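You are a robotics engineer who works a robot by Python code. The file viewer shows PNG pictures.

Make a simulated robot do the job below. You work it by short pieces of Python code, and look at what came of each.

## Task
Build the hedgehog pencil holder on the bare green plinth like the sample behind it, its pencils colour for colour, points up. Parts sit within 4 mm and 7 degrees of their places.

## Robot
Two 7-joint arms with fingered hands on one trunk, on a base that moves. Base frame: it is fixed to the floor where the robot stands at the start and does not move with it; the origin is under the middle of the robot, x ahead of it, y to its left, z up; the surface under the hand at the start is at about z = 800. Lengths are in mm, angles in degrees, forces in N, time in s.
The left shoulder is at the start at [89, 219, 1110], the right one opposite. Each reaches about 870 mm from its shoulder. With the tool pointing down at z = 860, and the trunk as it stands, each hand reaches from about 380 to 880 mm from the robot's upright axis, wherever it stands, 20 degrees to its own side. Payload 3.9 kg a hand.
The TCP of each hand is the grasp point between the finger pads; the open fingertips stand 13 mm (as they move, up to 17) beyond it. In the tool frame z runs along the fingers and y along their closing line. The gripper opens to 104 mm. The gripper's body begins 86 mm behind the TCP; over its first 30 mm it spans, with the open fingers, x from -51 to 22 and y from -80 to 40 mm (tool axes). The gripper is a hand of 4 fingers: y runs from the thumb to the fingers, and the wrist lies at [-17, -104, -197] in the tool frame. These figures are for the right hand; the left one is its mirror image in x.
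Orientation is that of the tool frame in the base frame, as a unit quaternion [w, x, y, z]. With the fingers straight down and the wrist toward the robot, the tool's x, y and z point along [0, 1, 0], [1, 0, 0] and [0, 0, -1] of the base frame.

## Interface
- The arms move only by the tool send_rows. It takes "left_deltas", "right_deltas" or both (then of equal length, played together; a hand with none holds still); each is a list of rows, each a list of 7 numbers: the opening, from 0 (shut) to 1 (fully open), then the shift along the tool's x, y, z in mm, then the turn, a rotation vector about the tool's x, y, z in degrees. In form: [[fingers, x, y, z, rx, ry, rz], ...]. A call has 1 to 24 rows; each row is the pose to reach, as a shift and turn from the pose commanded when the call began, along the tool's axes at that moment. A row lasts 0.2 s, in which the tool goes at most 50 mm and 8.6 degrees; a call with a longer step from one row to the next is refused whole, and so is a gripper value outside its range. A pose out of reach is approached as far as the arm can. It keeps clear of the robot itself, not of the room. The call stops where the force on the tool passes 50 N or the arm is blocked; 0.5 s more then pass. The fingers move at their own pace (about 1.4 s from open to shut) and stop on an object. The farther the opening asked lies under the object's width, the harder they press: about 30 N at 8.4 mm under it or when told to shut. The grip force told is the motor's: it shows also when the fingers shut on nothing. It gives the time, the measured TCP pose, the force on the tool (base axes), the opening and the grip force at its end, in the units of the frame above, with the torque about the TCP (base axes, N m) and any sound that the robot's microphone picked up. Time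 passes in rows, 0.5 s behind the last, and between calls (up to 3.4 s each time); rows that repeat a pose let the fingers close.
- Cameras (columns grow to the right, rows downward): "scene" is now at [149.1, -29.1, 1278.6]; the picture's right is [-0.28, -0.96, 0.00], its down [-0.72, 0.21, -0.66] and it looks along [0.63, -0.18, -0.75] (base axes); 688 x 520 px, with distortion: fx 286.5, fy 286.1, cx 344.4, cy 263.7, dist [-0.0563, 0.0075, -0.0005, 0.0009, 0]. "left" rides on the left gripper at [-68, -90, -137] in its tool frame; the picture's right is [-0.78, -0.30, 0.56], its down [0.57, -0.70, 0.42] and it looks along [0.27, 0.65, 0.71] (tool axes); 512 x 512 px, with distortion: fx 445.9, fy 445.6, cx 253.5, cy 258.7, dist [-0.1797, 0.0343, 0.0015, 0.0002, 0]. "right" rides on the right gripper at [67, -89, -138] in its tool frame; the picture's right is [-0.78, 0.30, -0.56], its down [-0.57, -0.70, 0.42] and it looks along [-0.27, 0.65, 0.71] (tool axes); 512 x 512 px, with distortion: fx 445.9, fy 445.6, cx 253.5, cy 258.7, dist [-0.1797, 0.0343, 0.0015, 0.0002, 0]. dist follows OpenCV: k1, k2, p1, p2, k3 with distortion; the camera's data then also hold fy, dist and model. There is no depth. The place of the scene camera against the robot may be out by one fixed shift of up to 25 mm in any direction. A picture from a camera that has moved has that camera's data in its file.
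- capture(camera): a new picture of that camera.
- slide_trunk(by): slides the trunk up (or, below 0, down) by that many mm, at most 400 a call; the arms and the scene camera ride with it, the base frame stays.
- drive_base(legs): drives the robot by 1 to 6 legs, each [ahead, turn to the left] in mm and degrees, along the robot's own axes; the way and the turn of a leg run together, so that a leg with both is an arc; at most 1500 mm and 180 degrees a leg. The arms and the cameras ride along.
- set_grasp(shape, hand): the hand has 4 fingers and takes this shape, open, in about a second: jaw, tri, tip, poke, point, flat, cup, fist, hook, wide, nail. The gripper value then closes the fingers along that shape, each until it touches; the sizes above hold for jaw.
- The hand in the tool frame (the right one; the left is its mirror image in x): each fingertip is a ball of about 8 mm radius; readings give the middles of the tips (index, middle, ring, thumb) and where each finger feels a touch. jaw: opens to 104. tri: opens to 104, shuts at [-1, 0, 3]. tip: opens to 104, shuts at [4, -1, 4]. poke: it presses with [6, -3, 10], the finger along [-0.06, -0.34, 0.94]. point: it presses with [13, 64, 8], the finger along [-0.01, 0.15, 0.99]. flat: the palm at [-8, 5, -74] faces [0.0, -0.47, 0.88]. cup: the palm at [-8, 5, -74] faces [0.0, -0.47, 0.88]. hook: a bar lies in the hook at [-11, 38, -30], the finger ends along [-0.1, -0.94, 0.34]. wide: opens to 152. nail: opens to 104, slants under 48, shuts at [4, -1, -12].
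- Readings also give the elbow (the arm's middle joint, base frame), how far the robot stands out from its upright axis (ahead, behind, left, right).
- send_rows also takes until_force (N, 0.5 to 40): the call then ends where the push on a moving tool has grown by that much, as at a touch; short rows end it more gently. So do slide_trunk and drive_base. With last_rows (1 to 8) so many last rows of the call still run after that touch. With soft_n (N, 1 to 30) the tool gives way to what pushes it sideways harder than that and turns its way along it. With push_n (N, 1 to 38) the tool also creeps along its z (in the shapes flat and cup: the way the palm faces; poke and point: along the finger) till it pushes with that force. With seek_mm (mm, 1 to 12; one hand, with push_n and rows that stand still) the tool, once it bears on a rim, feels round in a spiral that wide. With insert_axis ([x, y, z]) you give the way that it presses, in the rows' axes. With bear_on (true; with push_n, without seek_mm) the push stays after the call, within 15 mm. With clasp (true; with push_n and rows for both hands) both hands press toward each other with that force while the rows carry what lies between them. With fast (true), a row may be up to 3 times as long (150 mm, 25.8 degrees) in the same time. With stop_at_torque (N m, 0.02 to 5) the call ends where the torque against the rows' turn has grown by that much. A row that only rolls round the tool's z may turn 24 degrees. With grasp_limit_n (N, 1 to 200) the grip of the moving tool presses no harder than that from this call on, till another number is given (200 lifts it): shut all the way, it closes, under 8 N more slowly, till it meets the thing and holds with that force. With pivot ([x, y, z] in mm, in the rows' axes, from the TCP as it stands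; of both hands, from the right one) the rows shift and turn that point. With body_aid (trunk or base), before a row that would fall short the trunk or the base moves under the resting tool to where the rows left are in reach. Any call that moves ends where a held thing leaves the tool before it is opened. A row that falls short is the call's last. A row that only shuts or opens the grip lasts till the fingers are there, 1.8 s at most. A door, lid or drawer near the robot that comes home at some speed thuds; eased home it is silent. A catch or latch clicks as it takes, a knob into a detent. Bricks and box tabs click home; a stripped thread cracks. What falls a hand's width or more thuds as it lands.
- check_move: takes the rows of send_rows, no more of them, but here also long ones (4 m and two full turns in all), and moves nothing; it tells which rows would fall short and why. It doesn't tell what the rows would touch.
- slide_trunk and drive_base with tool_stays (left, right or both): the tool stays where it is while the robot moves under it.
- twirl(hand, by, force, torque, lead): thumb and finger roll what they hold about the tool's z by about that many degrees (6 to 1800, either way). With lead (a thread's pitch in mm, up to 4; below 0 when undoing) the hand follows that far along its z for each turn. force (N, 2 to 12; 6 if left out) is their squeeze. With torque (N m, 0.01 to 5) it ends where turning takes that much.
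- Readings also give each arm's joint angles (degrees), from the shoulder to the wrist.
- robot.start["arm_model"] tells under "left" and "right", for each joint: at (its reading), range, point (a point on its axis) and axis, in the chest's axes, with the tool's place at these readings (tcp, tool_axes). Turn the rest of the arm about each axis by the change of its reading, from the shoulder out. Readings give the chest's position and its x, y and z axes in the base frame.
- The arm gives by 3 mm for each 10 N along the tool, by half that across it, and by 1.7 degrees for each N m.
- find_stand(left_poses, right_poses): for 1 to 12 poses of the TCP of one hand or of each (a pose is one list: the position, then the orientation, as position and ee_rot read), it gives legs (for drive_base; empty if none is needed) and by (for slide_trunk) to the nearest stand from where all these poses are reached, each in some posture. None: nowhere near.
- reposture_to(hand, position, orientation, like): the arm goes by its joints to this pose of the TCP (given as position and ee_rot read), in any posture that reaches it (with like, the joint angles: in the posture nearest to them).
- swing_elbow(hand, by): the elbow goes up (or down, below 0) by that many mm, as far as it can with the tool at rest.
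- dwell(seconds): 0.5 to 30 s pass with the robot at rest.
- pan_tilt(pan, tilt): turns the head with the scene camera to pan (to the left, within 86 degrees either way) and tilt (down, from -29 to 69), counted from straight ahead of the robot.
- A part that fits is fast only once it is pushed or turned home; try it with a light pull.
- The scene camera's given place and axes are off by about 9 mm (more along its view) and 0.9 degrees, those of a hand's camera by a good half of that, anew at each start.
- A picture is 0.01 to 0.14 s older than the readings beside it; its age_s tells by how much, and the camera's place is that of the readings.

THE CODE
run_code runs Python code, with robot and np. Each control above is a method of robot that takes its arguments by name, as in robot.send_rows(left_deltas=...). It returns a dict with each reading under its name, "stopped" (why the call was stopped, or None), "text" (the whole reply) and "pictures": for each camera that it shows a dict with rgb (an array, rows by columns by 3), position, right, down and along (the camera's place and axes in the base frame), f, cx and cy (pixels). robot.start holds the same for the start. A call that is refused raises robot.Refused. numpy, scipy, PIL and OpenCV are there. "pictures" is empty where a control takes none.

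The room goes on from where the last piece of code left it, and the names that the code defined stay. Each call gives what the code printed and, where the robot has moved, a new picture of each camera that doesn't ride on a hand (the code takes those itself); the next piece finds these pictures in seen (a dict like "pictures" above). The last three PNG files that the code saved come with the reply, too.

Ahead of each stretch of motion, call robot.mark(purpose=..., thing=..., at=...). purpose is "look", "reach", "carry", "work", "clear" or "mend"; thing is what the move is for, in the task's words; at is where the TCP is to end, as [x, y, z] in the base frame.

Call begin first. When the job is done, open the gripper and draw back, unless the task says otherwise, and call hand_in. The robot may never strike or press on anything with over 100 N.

Request:
begin()

```text
The code runs in /workdir/runs/start0.
t: 0.0
left_position: [549.3, 109.4, 1124.0]
left_ee_rot: [0.0, 0.707, 0.707, -0.001]
left_wrist_force: [0.1, 0.4, -0.3]
left_wrist_torque: [0.0, 0.01, 0.02]
left_opening: 103.4
left_gripper_force: 0.1
left_shape: jaw
left_fingertips: [[-12.3, 58.9, 3.4], [11.2, 59.4, 4.0], [34.6, 60.2, -0.5], [-0.3, -59.3, 1.0]]
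left_joint angles: [68.6, 45.8, -27.4, 117.5, 57.9, -115.2, 61.2]
left_elbow: [339.7, 360.2, 1079.0]
right_position: [487.0, -325.4, 1091.2]
right_ee_rot: [-0.001, 0.708, 0.706, 0.001]
right_wrist_force: [-0.4, 0.0, -1.2]
right_wrist_torque: [0.01, 0.0, -0.03]
right_opening: 103.6
right_gripper_force: 0.0
right_shape: jaw
right_fingertips: [[12.2, 58.9, 3.5], [-10.5, 59.4, 3.6], [-34.3, 59.2, 0.3], [0.3, -59.8, 0.8]]
right_joint angles: [50.2, 121.2, -28.3, 131.5, 102.5, -61.4, 42.0]
right_elbow: [57.3, -477.5, 1242.4]
trunk travel left (down, up): [-550.0, 390.0]
robot x, y, heading: [-0.4, -1.7, -0.4]
stands out: [626.0, 235.0, 437.0, 556.0]
chest position: [-0.2, 0.8, 1097.5]
chest axes: [[1.0, 0.0, -0.0002], [0.0, 1.0, 0.0001], [0.0002, -0.0001, 1.0]]
head pan, tilt: [-16.3, 48.8]
at 0 s; pictures: scene
```

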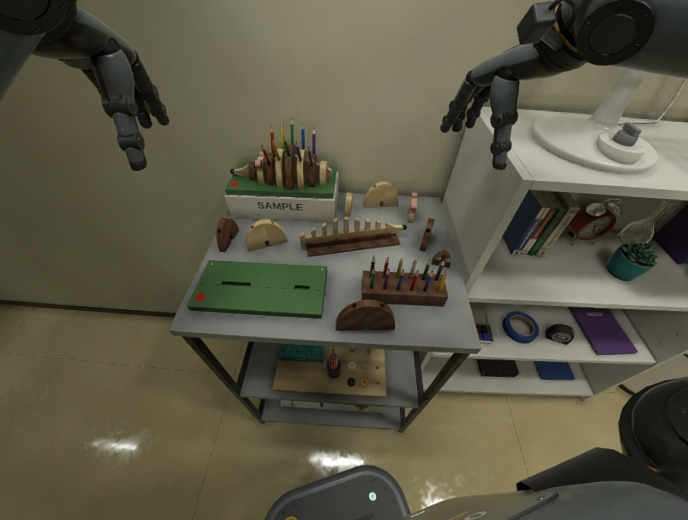

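```python
import cv2, numpy as np, json
from PIL import Image
print(robot.start.keys())
for k,v in robot.start.items():
    if k not in('pictures','text'): print(k, v)
P={}
for c in ['scene','left','right']:
    r=robot.capture(camera=c)
    print(r.keys())
    p=r['pictures'][c]; P[c]=p
    print({k:v for k,v in p.items() if k!='rgb'})
im=P['scene']['rgb']
Image.fromarray(im[100:360,160:500]).resize((1360,1040),Image.LANCZOS).save('s0.png')
Image.fromarray(P['left']['rgb']).save('l0.png')
Image.fromarray(P['right']['rgb']).save('r0.png')
```

```text
dict_keys(['stopped', 'text', 't', 'left_position', 'left_ee_rot', 'left_wrist_force', 'left_wrist_torque', 'left_opening', 'left_gripper_force', 'left_shape', 'left_fingertips', 'left_joint angles', 'left_elbow', 'right_position', 'right_ee_rot', 'right_wrist_force', 'right_wrist_torque', 'right_opening', 'right_gripper_force', 'right_shape', 'right_fingertips', 'right_joint angles', 'right_elbow', 'trunk travel left (down, up)', 'robot x, y, heading', 'stands out', 'chest position', 'chest axes', 'head pan, tilt', 'pictures', 'arm_model'])
stopped None
t 0.0
left_position [549.3, 109.4, 1124.0]
left_ee_rot [0.0, 0.707, 0.707, -0.001]
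left_wrist_force [0.1, 0.4, -0.3]
left_wrist_torque [0.0, 0.01, 0.02]
left_opening 103.4
left_gripper_force 0.1
left_shape jaw
left_fingertips [[-12.3, 58.9, 3.4], [11.2, 59.4, 4.0], [34.6, 60.2, -0.5], [-0.3, -59.3, 1.0]]
left_joint angles [68.6, 45.8, -27.4, 117.5, 57.9, -115.2, 61.2]
left_elbow [339.7, 360.2, 1079.0]
right_position [487.0, -325.4, 1091.2]
right_ee_rot [-0.001, 0.708, 0.706, 0.001]
right_wrist_force [-0.4, 0.0, -1.2]
right_wrist_torque [0.01, 0.0, -0.03]
right_opening 103.6
right_gripper_force 0.0
right_shape jaw
right_fingertips [[12.2, 58.9, 3.5], [-10.5, 59.4, 3.6], [-34.3, 59.2, 0.3], [0.3, -59.8, 0.8]]
right_joint angles [50.2, 121.2, -28.3, 131.5, 102.5, -61.4, 42.0]
right_elbow [57.3, -477.5, 1242.4]
trunk travel left (down, up) [-550.0, 390.0]
robot x, y, heading [-0.4, -1.7, -0.4]
stands out [626.0, 235.0, 437.0, 556.0]
chest position [-0.2, 0.8, 1097.5]
chest axes [[1.0, 0.0, -0.0002], [0.0, 1.0, 0.0001], [0.0002, -0.0001, 1.0]]
head pan, tilt [-16.3, 48.8]
arm_model {'left': {'at': [68.62, 45.84, -27.44, 117.51, 57.92, -115.17, 61.23], 'range': [[-66.0, 170.0], [-23.0, 147.0], [-147.0, 147.0], [2.0, 144.0], [-164.0, 164.0], [-115.0, 115.0], [-172.0, 172.0]], 'point': [[69.8, 153.6, 0.1], [89.0, 219.3, 12.5], [159.8, 267.2, -1.7], [341.0, 361.0, -17.2], [379.9, 280.7, 52.3], [444.3, 126.5, 224.2], [477.4, 126.5, 180.3]], 'axis': [[0.0, -0.9554, -0.2955], [0.3645, -0.2751, 0.8897], [-0.8172, -0.5526, 0.1639], [0.2283, -0.5715, -0.7882], [-0.0918, 0.7934, -0.6018], [-0.7, -0.4813, -0.5277], [-0.602, 0.0, 0.7985]], 'slides': [False, False, False, False, False, False, False], 'tcp': [548.8, 109.7, 27.7], 'tool_axes': [[-0.0001, 1.0, 0.0], [1.0, 0.0001, 0.0002], [0.0002, 0.0, -1.0]]}, 'right': {'at': [50.17, 121.17, -28.26, 131.46, 102.47, -61.41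, 42.01], 'range': [[-66.0, 170.0], [-23.0, 147.0], [-147.0, 147.0], [2.0, 144.0], [-164.0, 164.0], [-115.0, 115.0], [-172.0, 172.0]], 'point': [[69.8, -153.5, 0.1], [85.6, -220.8, 7.2], [69.5, -297.2, 44.9], [59.2, -475.5, 144.7], [161.5, -431.2, 163.5], [382.1, -341.1, 190.8], [415.2, -341.1, 146.9]], 'axis': [[0.0, -0.9553, 0.2956], [-0.6403, -0.227, -0.7338], [-0.1856, -0.8813, 0.4346], [-0.3533, 0.4726, 0.8074], [0.81, 0.5863, 0.0113], [0.5333, -0.7445, 0.4016], [0.6017, 0.0002, -0.7987]], 'slides': [False, False, False, False, False, False, False], 'tcp': [486.6, -324.2, -5.7], 'tool_axes': [[0.0016, 1.0, 0.0014], [1.0, -0.0016, -0.0001], [-0.0001, 0.0014, -1.0]]}}
dict_keys(['stopped', 'text', 'taken', 'pictures'])
{'position': array([ 149.1,  -29.1, 1278.6]), 'right': array([-0.2804, -0.9599,  0.    ]), 'down': array([-0.7223,  0.211 , -0.6586]), 'along': array([ 0.6322, -0.1847, -0.7525]), 'f': 286.5, 'cx': 344.4, 'cy': 263.7, 'fy': 286.1, 'dist': array([-0.0563,  0.0075, -0.0005,  0.0009,  0.    ]), 'model': 'radial', 'age_s': 0.035}
dict_keys(['stopped', 'text', 'taken', 'pictures'])
{'position': array([ 457.7,   40.6, 1261.7]), 'right': array([-0.2976, -0.7749, -0.5576]), 'down': array([-0.7015,  0.5737, -0.4229]), 'along': array([ 0.6476,  0.2653, -0.7143]), 'f': 445.9, 'cx': 253.5, 'cy': 258.7, 'fy': 445.6, 'dist': array([-0.1797,  0.0343,  0.0015,  0.0002,  0.    ]), 'model': 'radial', 'age_s': 0.02}
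dict_keys(['stopped', 'text', 'taken', 'pictures'])
{'position': array([ 396.6, -256.4, 1228.4]), 'right': array([ 0.2962, -0.7769,  0.5557]), 'down': array([-0.7004, -0.5722, -0.4266]), 'along': array([ 0.6493, -0.2629, -0.7137]), 'f': 445.9, 'cx': 253.5, 'cy': 258.7, 'fy': 445.6, 'dist': array([-0.1797,  0.0343,  0.0015,  0.0002,  0.    ]), 'model': 'radial', 'age_s': 0.03}
at 0 s; pictures: s0.png, l0.png, r0.png
```

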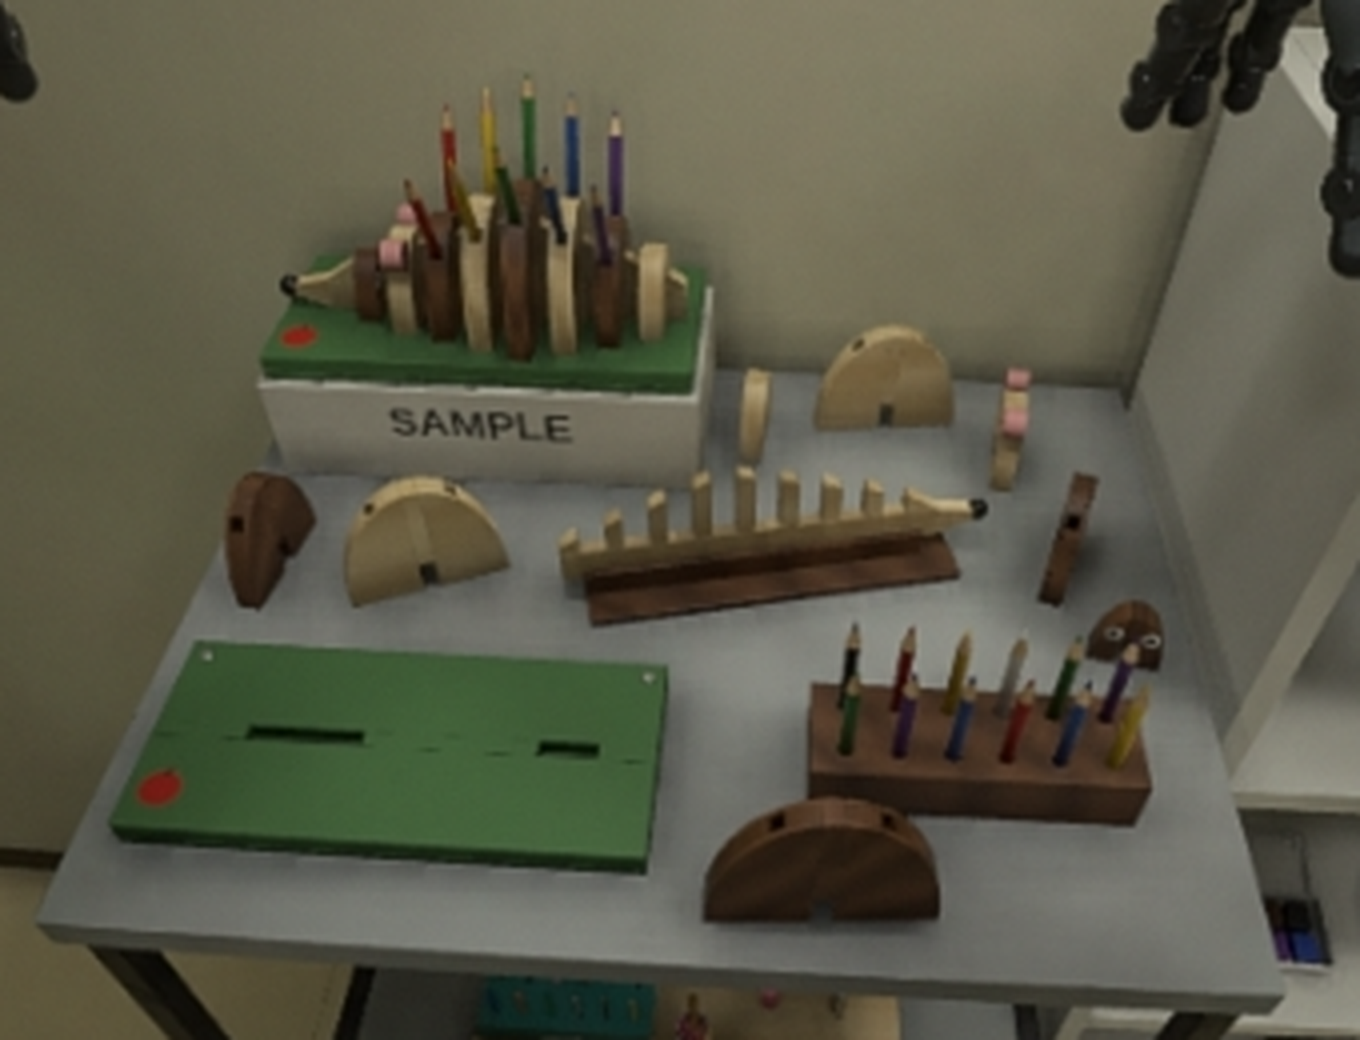

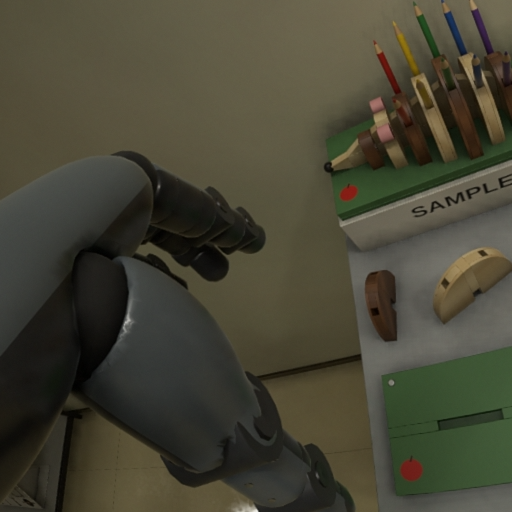

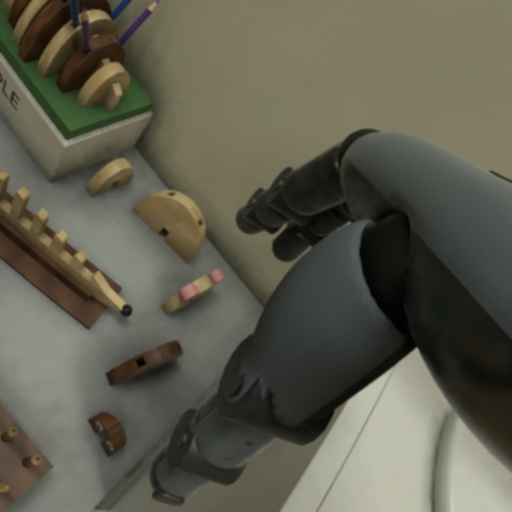

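```python
def crop(p,x0,y0,x1,y1,s,name,grid=True,gamma=0.8):
    im=p['rgb'] if isinstance(p,dict) else p
    c=im[y0:y1,x0:x1]
    c=cv2.resize(c,((x1-x0)*s,(y1-y0)*s),interpolation=cv2.INTER_CUBIC)
    c=(255*(c/255.)**gamma).astype(np.uint8).copy()
    if grid:
        st=10 if (x1-x0)<=200 else 20
        for x in range((x0//st+1)*st,x1,st):
            X=int((x-x0+0.5)*s); cv2.line(c,(X,0),(X,8),(255,255,0),1); cv2.putText(c,str(x),(X-12,20),cv2.FONT_HERSHEY_SIMPLEX,0.4,(255,255,0),1)
        for y in range((y0//st+1)*st,y1,st):
            Y=int((y-y0+0.5)*s); cv2.line(c,(0,Y),(8,Y),(255,255,0),1); cv2.putText(c,str(y),(10,Y+4),cv2.FONT_HERSHEY_SIMPLEX,0.4,(255,255,0),1)
    Image.fromarray(c).save(name)
    return c
def avg(cam,n=8):
    ps=[robot.capture(camera=cam)['pictures'][cam] for i in range(n)]
    p=dict(ps[0]); p['rgb']=np.mean([q['rgb'].astype(float) for q in ps],0).round().astype(np.uint8)
    return p
P0={c:avg(c) for c in ['scene','left','right']}
crop(P0['scene'],215,110,345,230,9,'a.png')
crop(P0['left'],312,0,512,260,5,'b.png')
crop(P0['right'],0,0,260,260,5,'c.png')
```

```text
at 0 s; pictures: a.png, b.png, c.png
```

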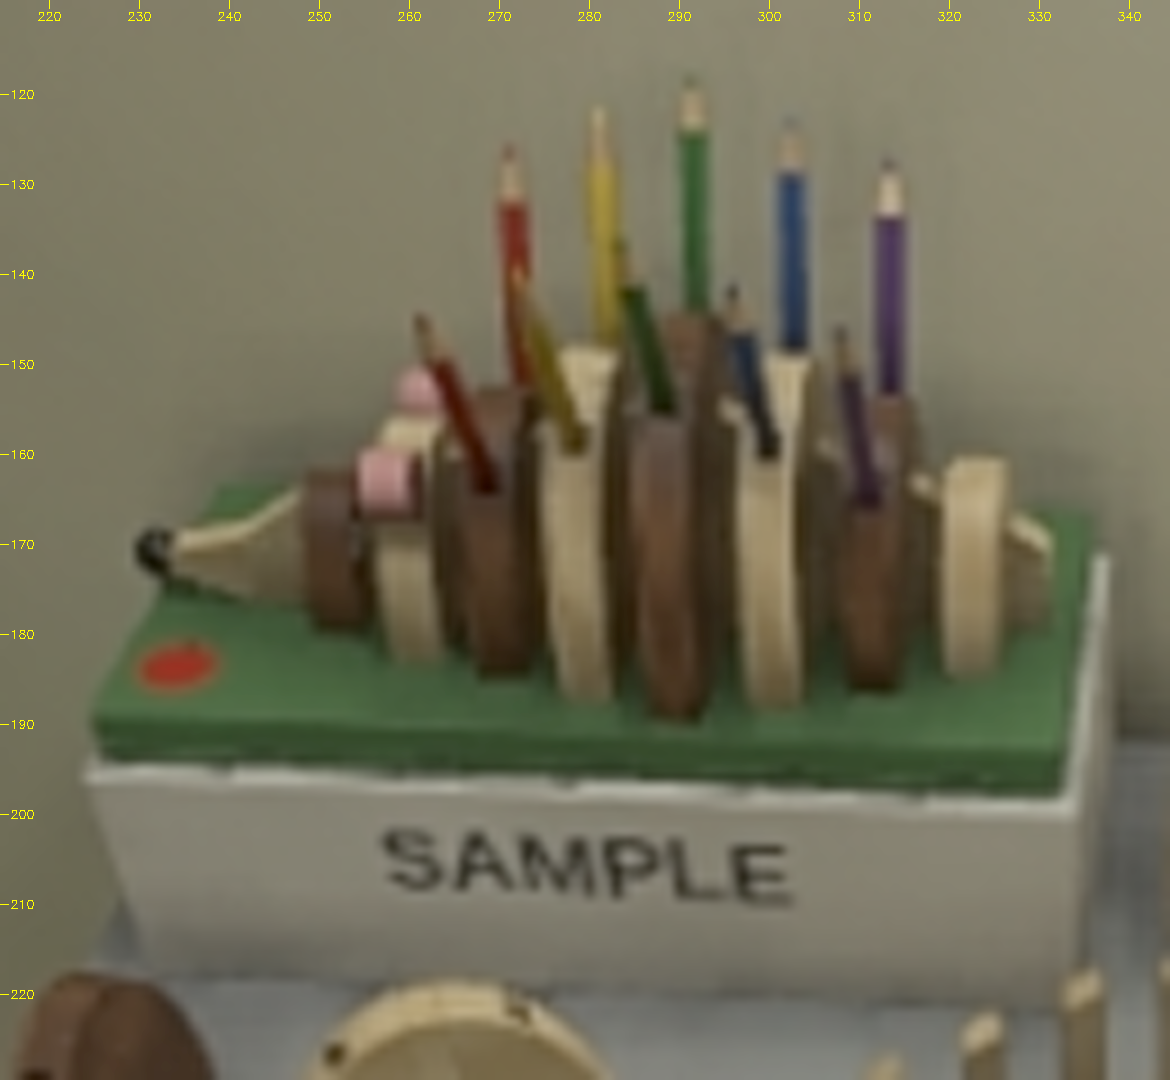

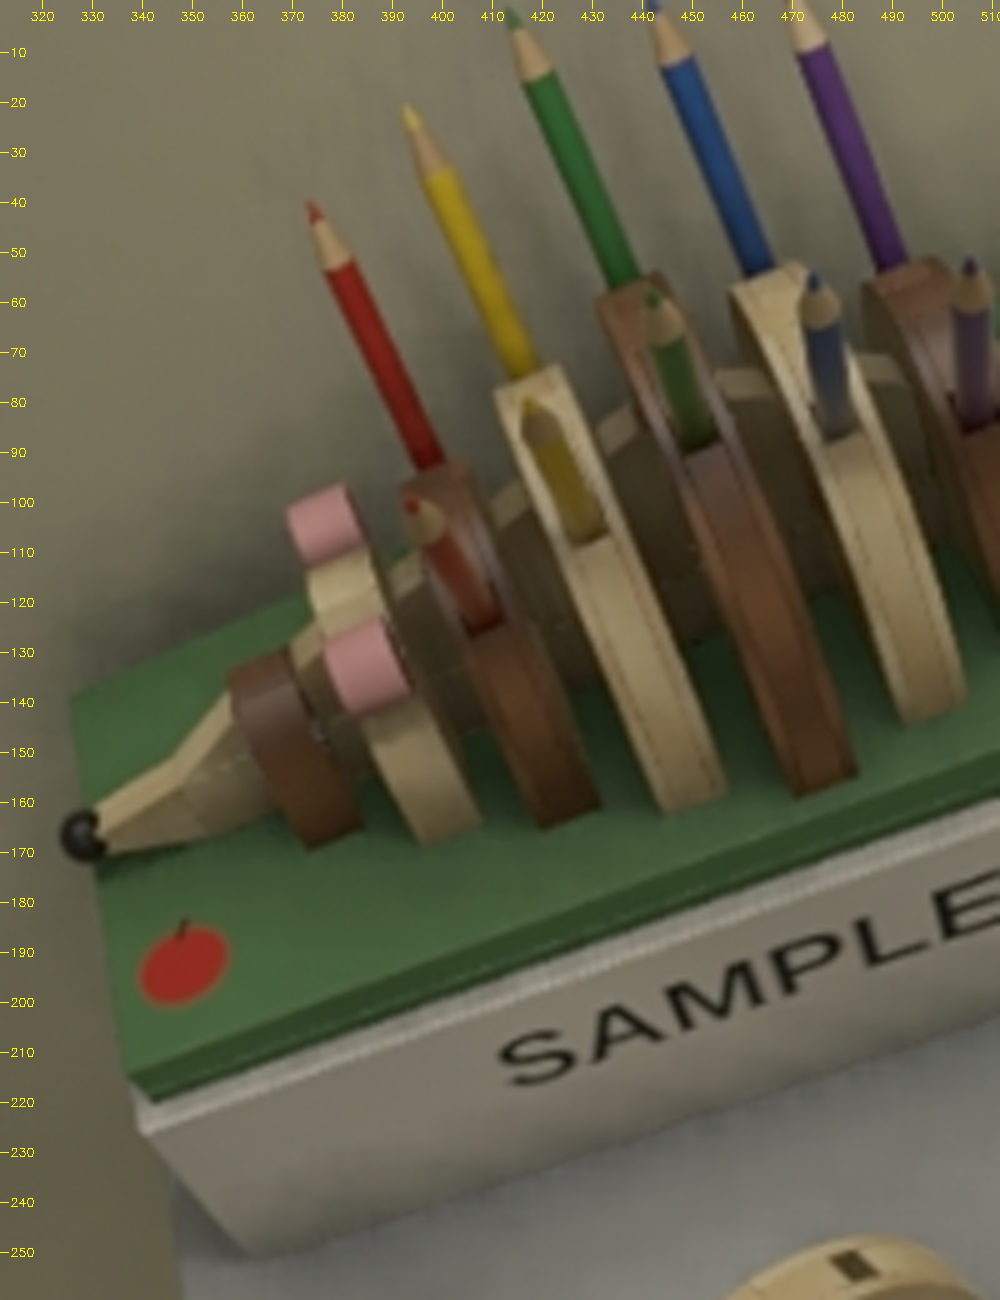

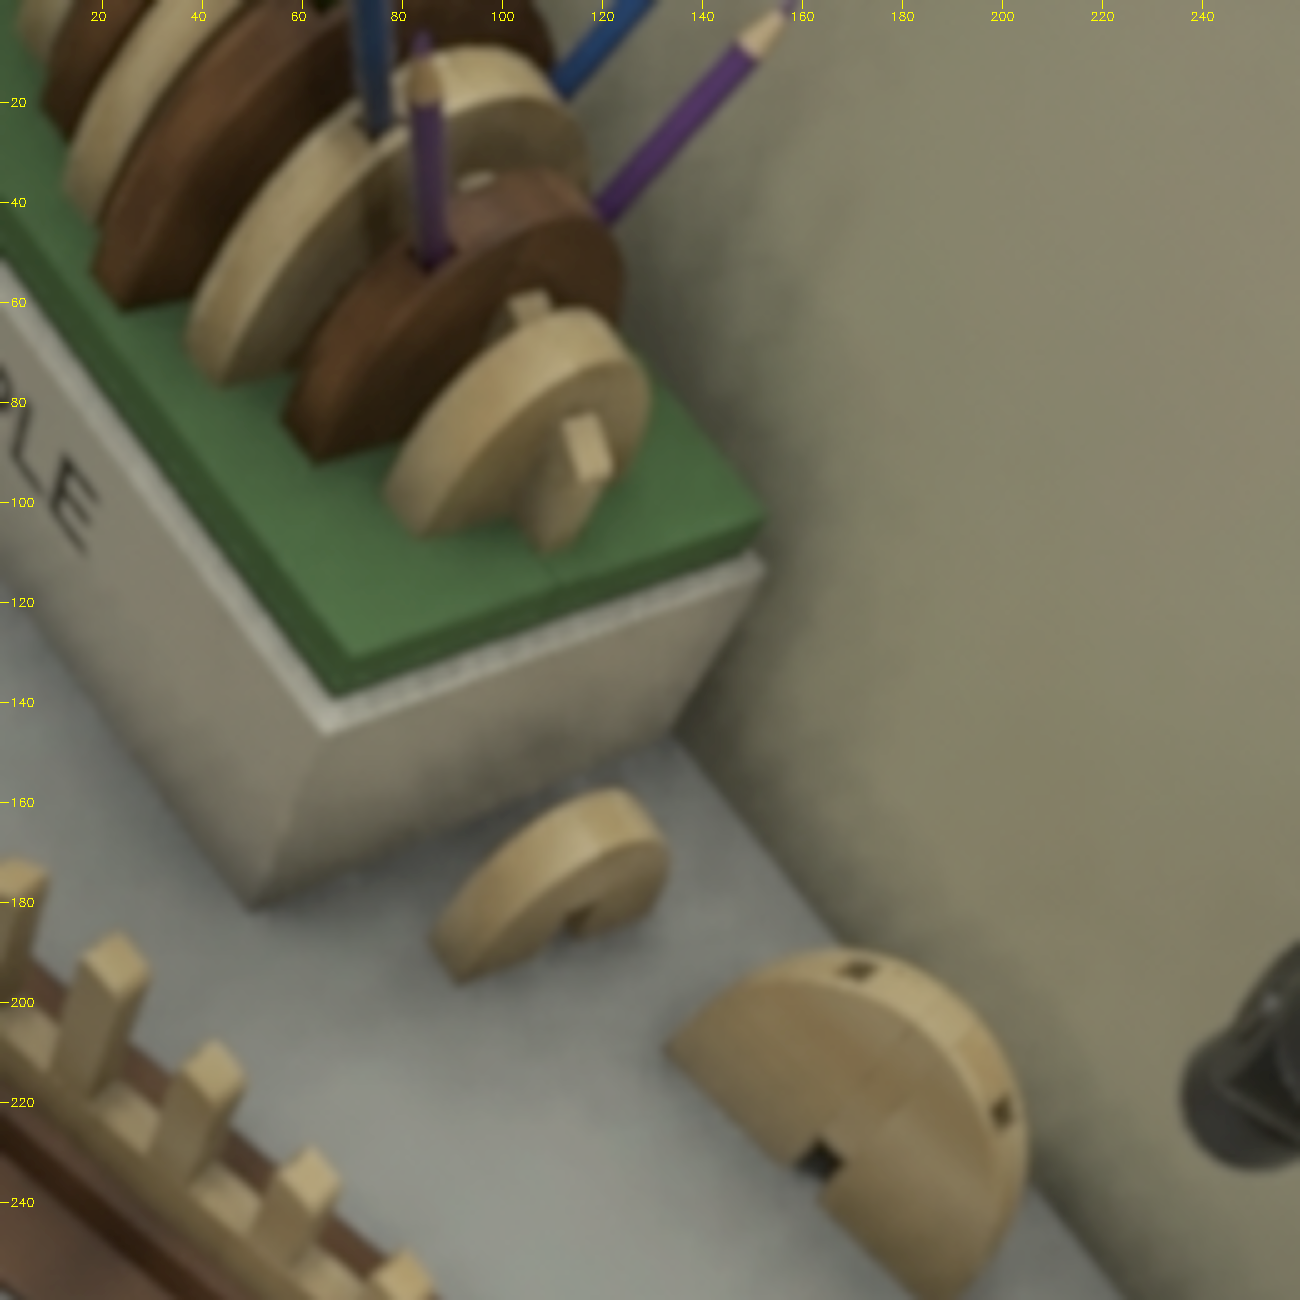

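```python
crop(P0['scene'],290,170,460,290,8,'a.png')
crop(P0['scene'],160,205,340,345,7,'b.png')
crop(P0['scene'],325,235,485,360,8,'c.png')
```

```text
at 0 s; pictures: a.png, b.png, c.png
```

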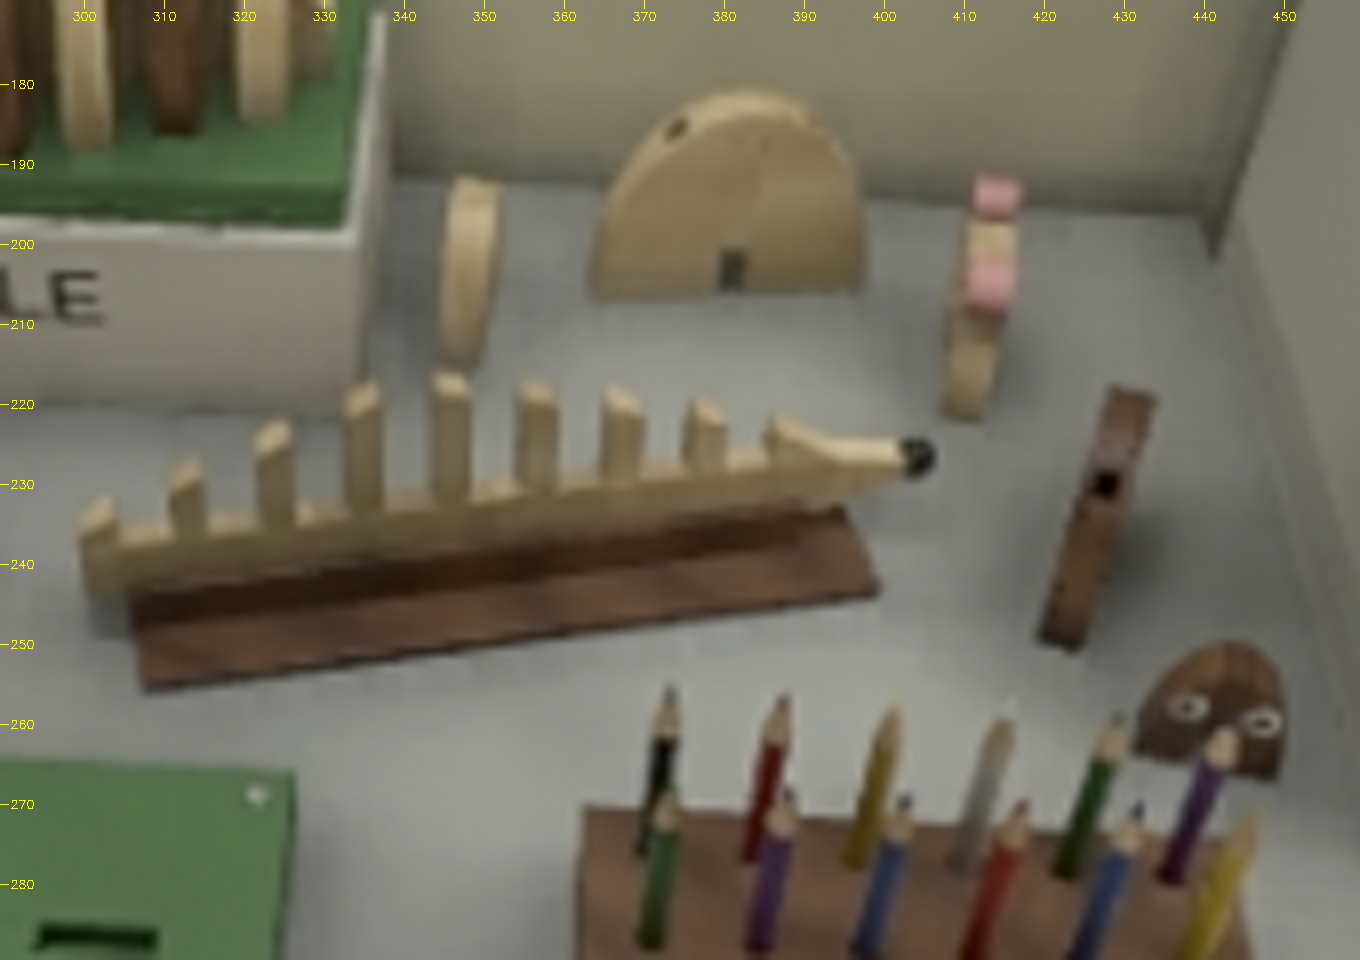

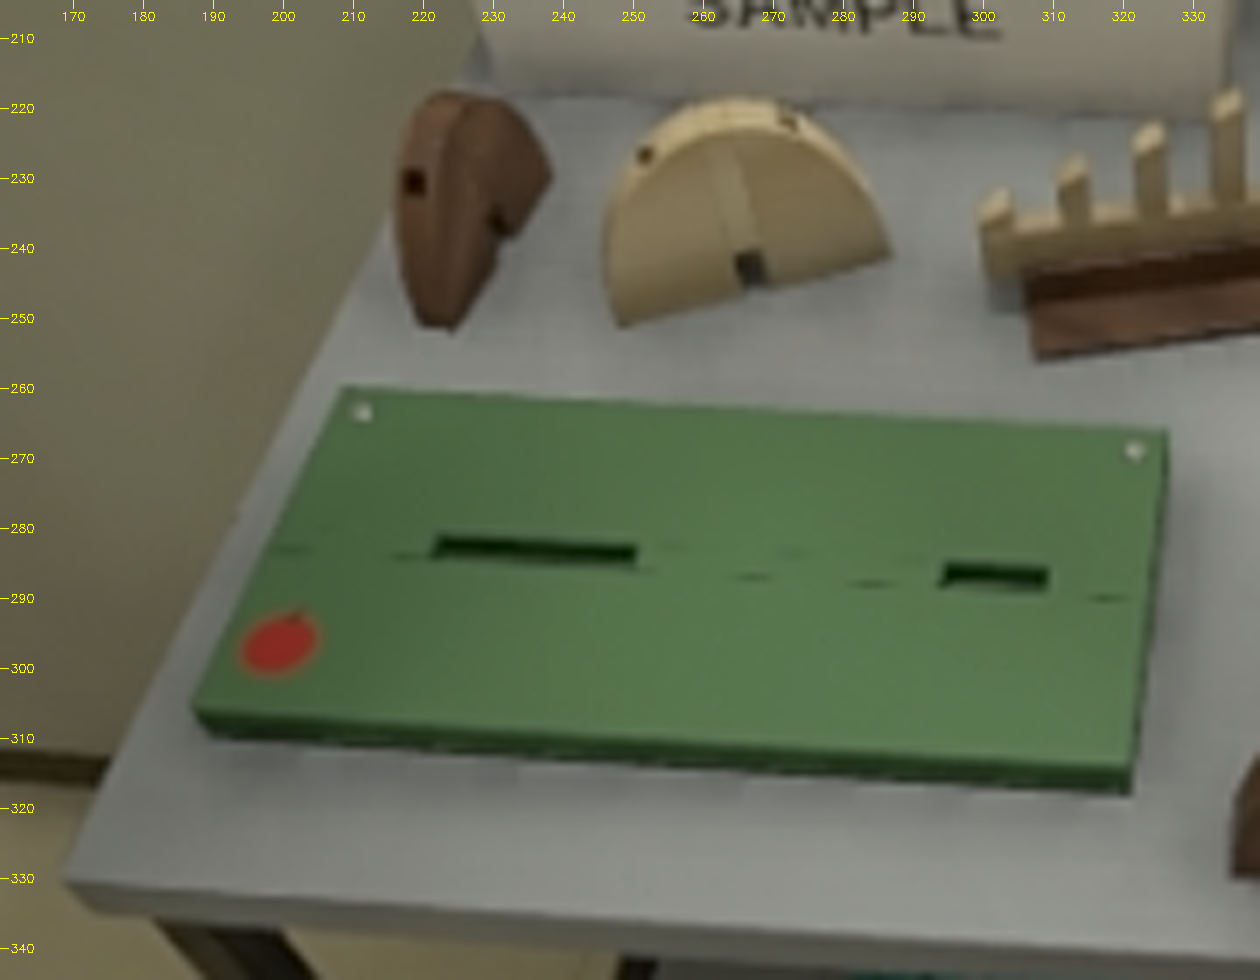

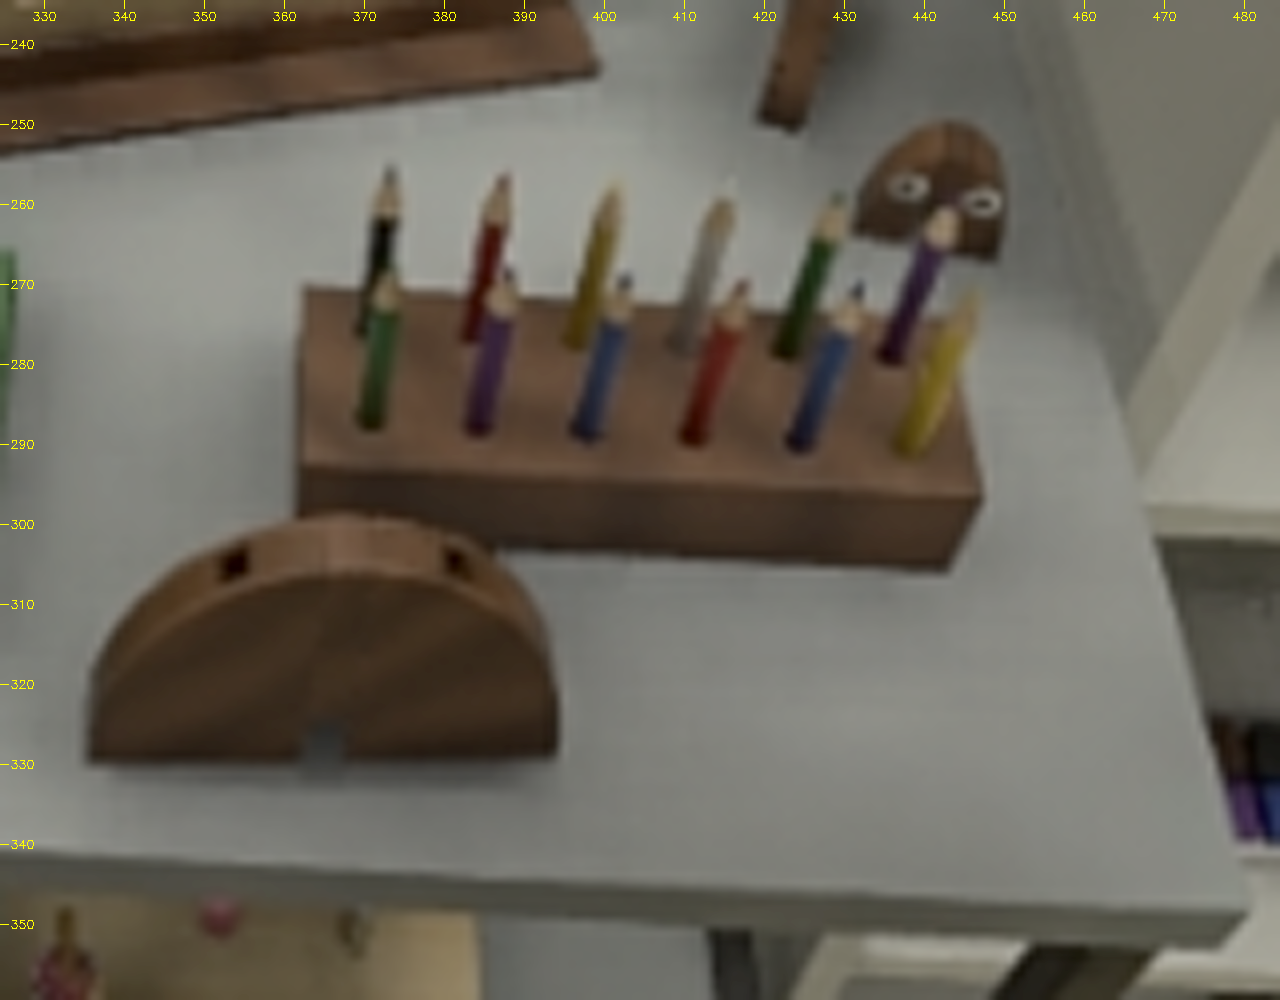

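```python
crop(P0['left'],332,230,512,512,4,'a.png')
crop(P0['right'],0,150,260,350,5,'b.png')
crop(P0['right'],0,320,220,512,6,'c.png')
```

```text
at 0 s; pictures: a.png, b.png, c.png
```

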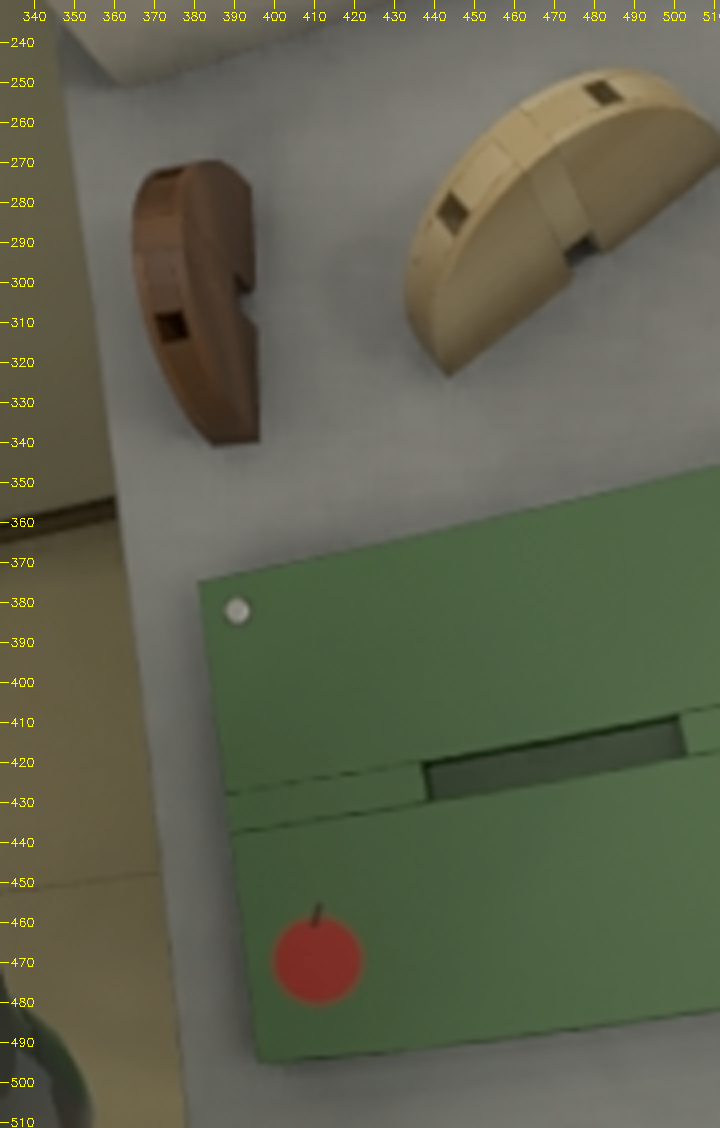

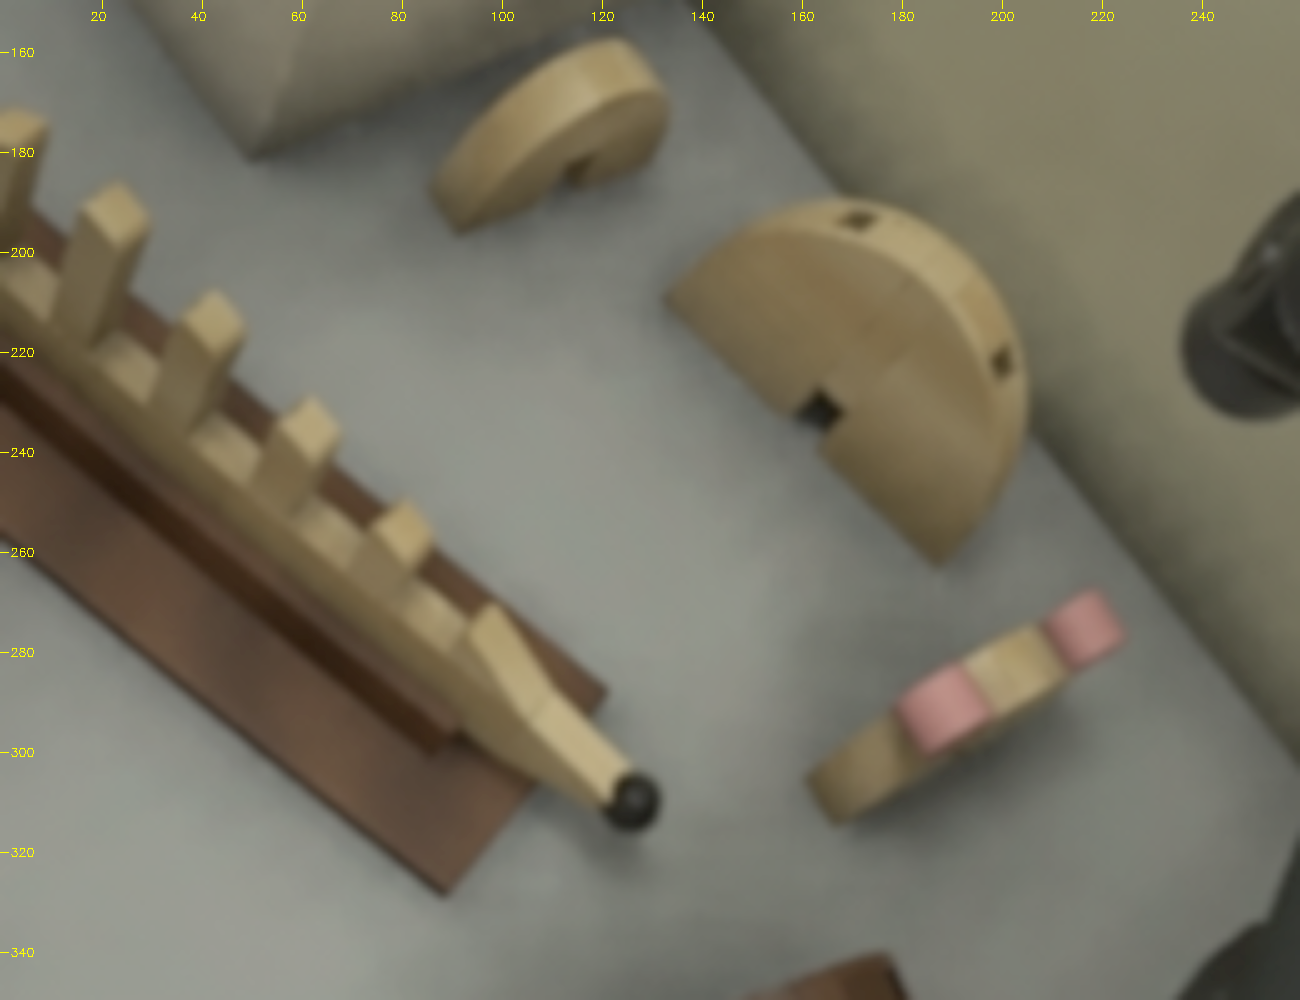

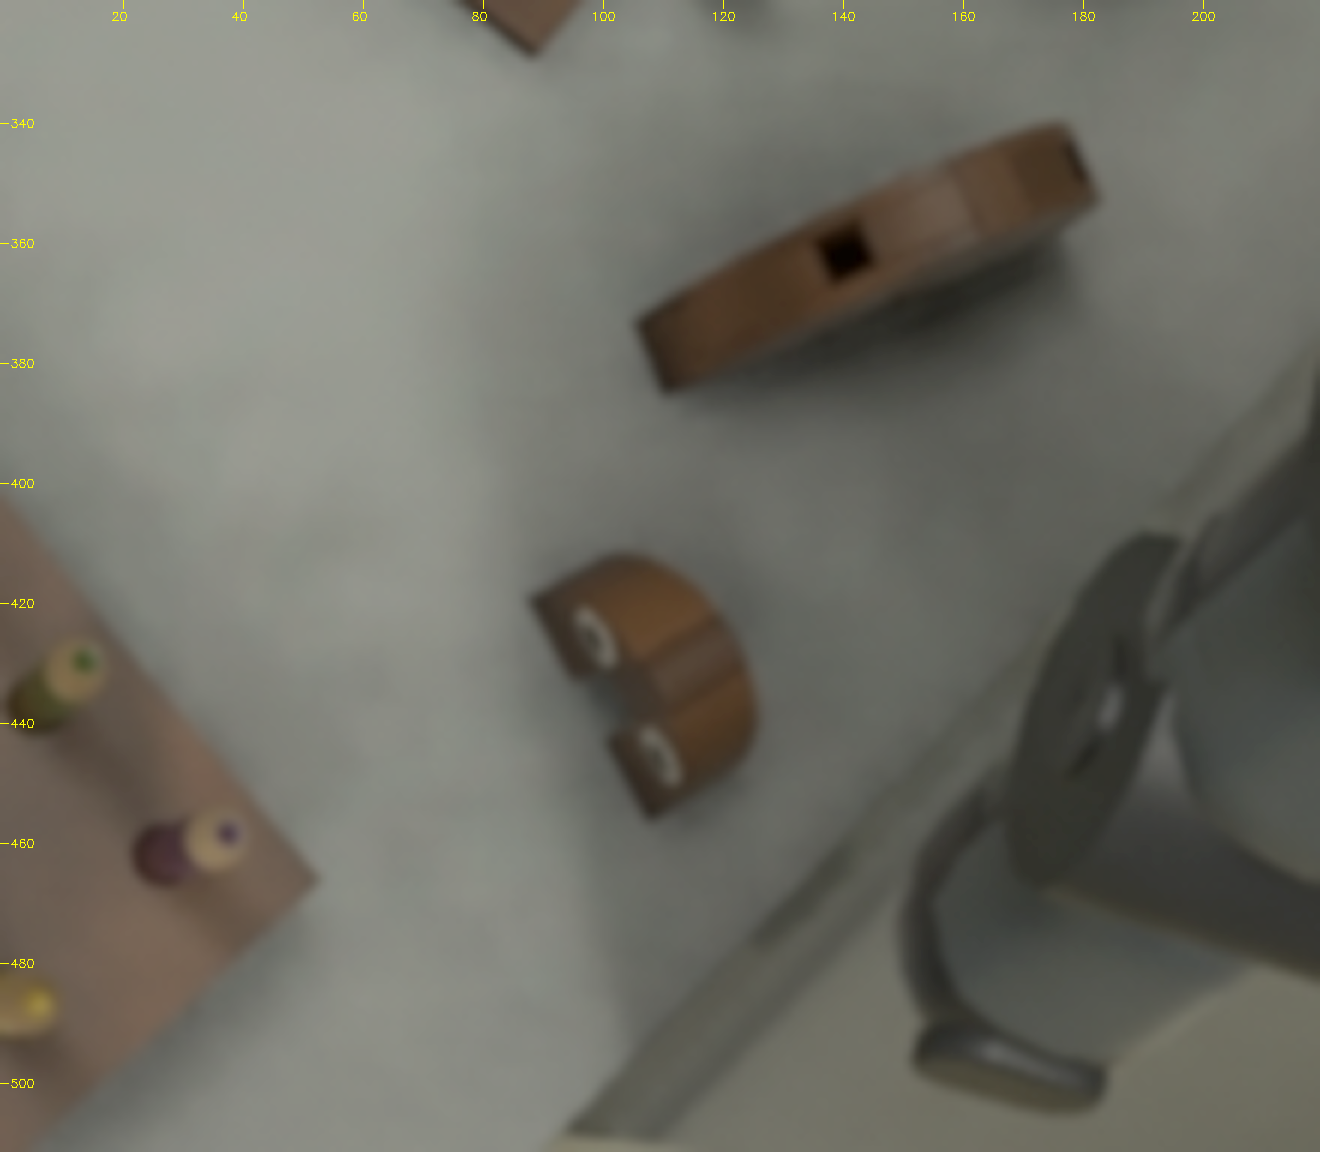

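```python
from scipy.spatial.transform import Rotation as Rot
from scipy.optimize import least_squares
np.set_printoptions(precision=1,suppress=True,linewidth=160)
def Kof(p): return np.array([[p['f'],0,p['cx']],[0,p['fy'],p['cy']],[0,0,1.]])
def Rof(p):
    R=np.array([p['right'],p['down'],p['along']]).T
    u,_,vt=np.linalg.svd(R); return u@vt
def cam(p,d=None):
    R=Rof(p); t=np.array(p['position'],float)
    if d is not None:
        t=t+R@d[:3]; R=R@Rot.from_rotvec(np.radians(d[3:6])).as_matrix()
    return dict(R=R,t=t,K=Kof(p),dist=np.array(p['dist'],float),rgb=p['rgb'])
def proj(c,X):
    X=np.atleast_2d(X).astype(float); Y=(X-c['t'])@c['R']
    x=Y[:,0]/Y[:,2]; y=Y[:,1]/Y[:,2]; k1,k2,p1,p2,k3=c['dist']; r2=x*x+y*y
    f=1+k1*r2+k2*r2*r2
    xd=x*f+2*p1*x*y+p2*(r2+2*x*x); yd=y*f+p1*(r2+2*y*y)+2*p2*x*y
    return np.c_[c['K'][0,0]*xd+c['K'][0,2],c['K'][1,1]*yd+c['K'][1,2]]
def ray(c,uv):
    n=cv2.undistortPointsIter(np.array(uv,float).reshape(-1,1,2),c['K'],c['dist'],None,None,(3,50,1e-10)).reshape(-1,2)
    d=np.c_[n,np.ones(len(n))]@c['R'].T
    d/=np.linalg.norm(d,axis=1)[:,None]
    return d[0] if np.ndim(uv)==1 else d
def onz(c,uv,z):
    d=ray(c,uv); return c['t']+d*((z-c['t'][2])/d[...,2])[...,None]
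def onplane(c,uv,p0,n):
    d=ray(c,uv); return c['t']+d*(((np.array(p0)-c['t'])@n)/(d@n))[...,None]
def tri(obs):
    A=np.zeros((3,3));b=np.zeros(3)
    for c,uv in obs:
        d=ray(c,uv);M=np.eye(3)-np.outer(d,d);A+=M;b+=M@c['t']
    X=np.linalg.solve(A,b)
    return X,[np.round(proj(c,X)[0]-uv,1) for c,uv in obs]
def cv(x0,y0,s): return lambda X,Y: np.array([x0+X/s-0.5,y0+Y/s-0.5])
Sa=cv(215,110,9);Sb=cv(290,170,8);Sc=cv(160,205,7);Sd=cv(325,235,8)
La=cv(312,0,5);Lb=cv(332,230,4);Ra=cv(0,0,5);Rb=cv(0,150,5);Rc=cv(0,320,6)
OBS={
'pl_FL':{'S0':Sc(342,386),'L0':Lb(199,581)},
'pl_screwL':{'S0':Sc(362,412),'L0':Lb(237,610)},
'pl_apple':{'S0':Sc(279,644),'L0':Lb(318,960)},
'pl_NL':{'S0':Sc(192,707),'L0':Lb(257,1062)},
'slotA_FL':{'S0':Sc(437,535),'L0':Lb(422,762)},
'slotA_NR':{'S0':Sc(636,566),'L0':Lb(688,756)},
's_nose':{'S0':Sa(157,551),'L0':La(85,835)},
's_apple':{'S0':Sa(178,666),'L0':La(184,966)},
's_redF':{'S0':Sa(508,146),'L0':La(310,202)},
's_yelF':{'S0':Sa(598,106),'L0':La(407,104)},
's_grnF':{'S0':Sa(690,75),'L0':La(508,6)},
's_redN':{'S0':Sa(420,315),'L0':La(408,497)},
's_grnN':{'S0':Sa(619,237),'L0':La(651,290)},
's_bluN':{'S0':Sa(731,287),'L0':La(813,273)},
's_purN':{'S0':Sa(840,328),'L0':La(969,258),'R0':Ra(422,33)},
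's_purF':{'S0':Sa(889,157),'R0':Ra(792,3)},
's_plNL':{'S0':Sa(92,716),'L0':La(128,1077)},
's_plNR':{'S0':Sa(1064,754),'R0':Ra(352,659)},
's_plFR':{'S0':Sa(1096,518),'R0':Ra(765,519)},
'box_NRb':{'S0':Sb(360,417),'R0':Ra(250,910)},
'box_NLb':{'S0':Sc(497,93),'L0':La(247,1260)},
'nose':{'S0':Sb(916,457),'R0':Rb(631,801)},
'stand_NR':{'S0':Sb(880,594),'R0':Rb(445,897)},
'lb_L':{'S0':Sb(590,300),'R0':Rb(663,298)},
'lb_R':{'S0':Sb(868,293),'R0':Rb(940,568)},
'lb_h1':{'S0':Sb(677,128),'R0':Rb(857,219)},
'br_h':{'S0':Sb(1105,484),'R0':Rc(845,253)},
'eyeL':{'S0':Sb(1188,707),'R0':Rc(594,638)},
'eyeR':{'S0':Sb(1262,722),'R0':Rc(659,757)},
'p_grnF':{'S0':Sd(838,194),'R0':Rc(85,661)},
'p_purF':{'S0':Sd(950,200),'R0':Rc(229,833)},
'bl_h':{'S0':Sc(414,182),'L0':Lb(172,326)},
'll_h1':{'S0':Sc(645,155),'L0':Lb(453,213)},
'll_h2':{'S0':Sc(790,121),'L0':Lb(602,93)},
'll_L':{'S0':Sc(620,328),'L0':Lb(448,378)},
'bl_NR':{'S0':Sc(453,330),'L0':Lb(259,442)},
}
C={'S0':cam(P0['scene']),'L0':cam(P0['left']),'R0':cam(P0['right'])}
for k,o in OBS.items():
    X,e=tri([(C[c],uv) for c,uv in o.items()]); print(k,X,e)
```

```text
pl_FL [617.9 129.6 831.6] [array([ 3.1, -1. ]), array([-4.7,  4.4])]
pl_screwL [607.2 124.6 829.5] [array([ 2.9, -0.9]), array([-4.4,  4.2])]
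pl_apple [525.4 146.3 828.5] [array([ 3.2, -0.9]), array([-4.8,  4.1])]
pl_NL [511.9 170.  826.2] [array([ 3.1, -0.8]), array([-4.6,  3.7])]
slotA_FL [552.9 103.3 828.6] [array([ 2.9, -1. ]), array([-4.6,  4.4])]
slotA_NR [524.4  50.  830.2] [array([ 2. , -0.9]), array([-3.4,  3.4])]
s_nose [803.9  51.5 923.8] [array([ 1.9, -1.1]), array([-2.6,  4.2])]
s_apple [770.3  51.  909.3] [array([ 1.9, -1. ]), array([-2.7,  4. ])]
s_redF [ 808.7  -54.6 1013.1] [array([ 0.8, -1. ]), array([-0.8,  3. ])]
s_yelF [ 802.2  -76.9 1022.2] [array([ 0.6, -0.9]), array([-0.5,  2.6])]
s_grnF [ 798.3  -99.5 1028.5] [array([ 0.6, -1. ]), array([-0.5,  2.8])]
s_redN [ 734.5  -26.3 1008.4] [array([ 1.1, -1. ]), array([-1.5,  3.6])]
s_grnN [ 720.4  -71.3 1025.8] [array([ 0.7, -0.9]), array([-0.9,  2.8])]
s_bluN [ 714.2  -93.9 1014.3] [array([ 0.8, -1. ]), array([-1. ,  3.2])]
s_purN [ 710.9 -117.6 1003.4] [array([ 1. , -1.3]), array([-2.7,  0.9]), array([-2.6,  2.1])]
s_purF [ 803.8 -145.9  998.8] [array([-0.1, -0.2]), array([-0.2,  0.4])]
s_plNL [757.7  73.5 906.5] [array([ 2. , -0.9]), array([-2.9,  3.8])]
s_plNR [ 692.1 -158.   891.7] [array([-0.7, -0.9]), array([-0.3,  2.6])]
s_plFR [ 799.6 -196.2  892.3] [array([-0.4, -0.6]), array([-0.4,  1.7])]
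box_NRb [ 688.9 -158.9  808.7] [array([-0.8, -0.8]), array([-0.1,  2.5])]
box_NLb [760.8  82.3 822.6] [array([ 2.6, -1.2]), array([-3.7,  4.7])]
nose [ 599.1 -302.8  832.8] [array([-1.4, -0.9]), array([0.5, 4. ])]
stand_NR [ 573.  -284.1  806.1] [array([-1.4, -0.9]), array([0.6, 3.9])]
lb_L [ 728.1 -248.9  805.5] [array([-0.6, -0.6]), array([-0. ,  1.9])]
lb_R [ 709.9 -339.9  803.8] [array([-1.2, -1. ]), array([0.2, 3.5])]
lb_h1 [ 724.8 -273.1  870.4] [array([-0.7, -0.8]), array([-0.2,  2.4])]
br_h [ 553.2 -335.8  853.2] [array([-1.5, -0.7]), array([0.9, 4.1])]
eyeL [ 492.3 -335.3  825.6] [array([-1.9, -0.7]), array([1.3, 4.7])]
eyeR [ 482.  -352.1  825. ] [array([-1.9, -0.6]), array([1.5, 4.6])]
p_grnF [ 443.8 -272.1  894. ] [array([-2.3, -1. ]), array([1.5, 6.4])]
p_purF [ 435.3 -296.   893.3] [array([-2.4, -0.9]), array([1.9, 6.6])]
bl_h [663.2  97.7 867.4] [array([ 2.6, -1. ]), array([-4. ,  4.3])]
ll_h1 [640.9  26.9 879.6] [array([ 2. , -1.1]), array([-3.3,  4.2])]
ll_h2 [644.9 -16.4 879. ] [array([ 1.6, -1. ]), array([-2.6,  3.7])]
ll_L [633.3  49.6 818.1] [array([ 2.1, -1. ]), array([-3.3,  3.8])]
bl_NR [645.8 100.1 819.8] [array([ 2.7, -1. ]), array([-4.1,  4.3])]
at 0 s; pictures: none, as the robot has not moved
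```

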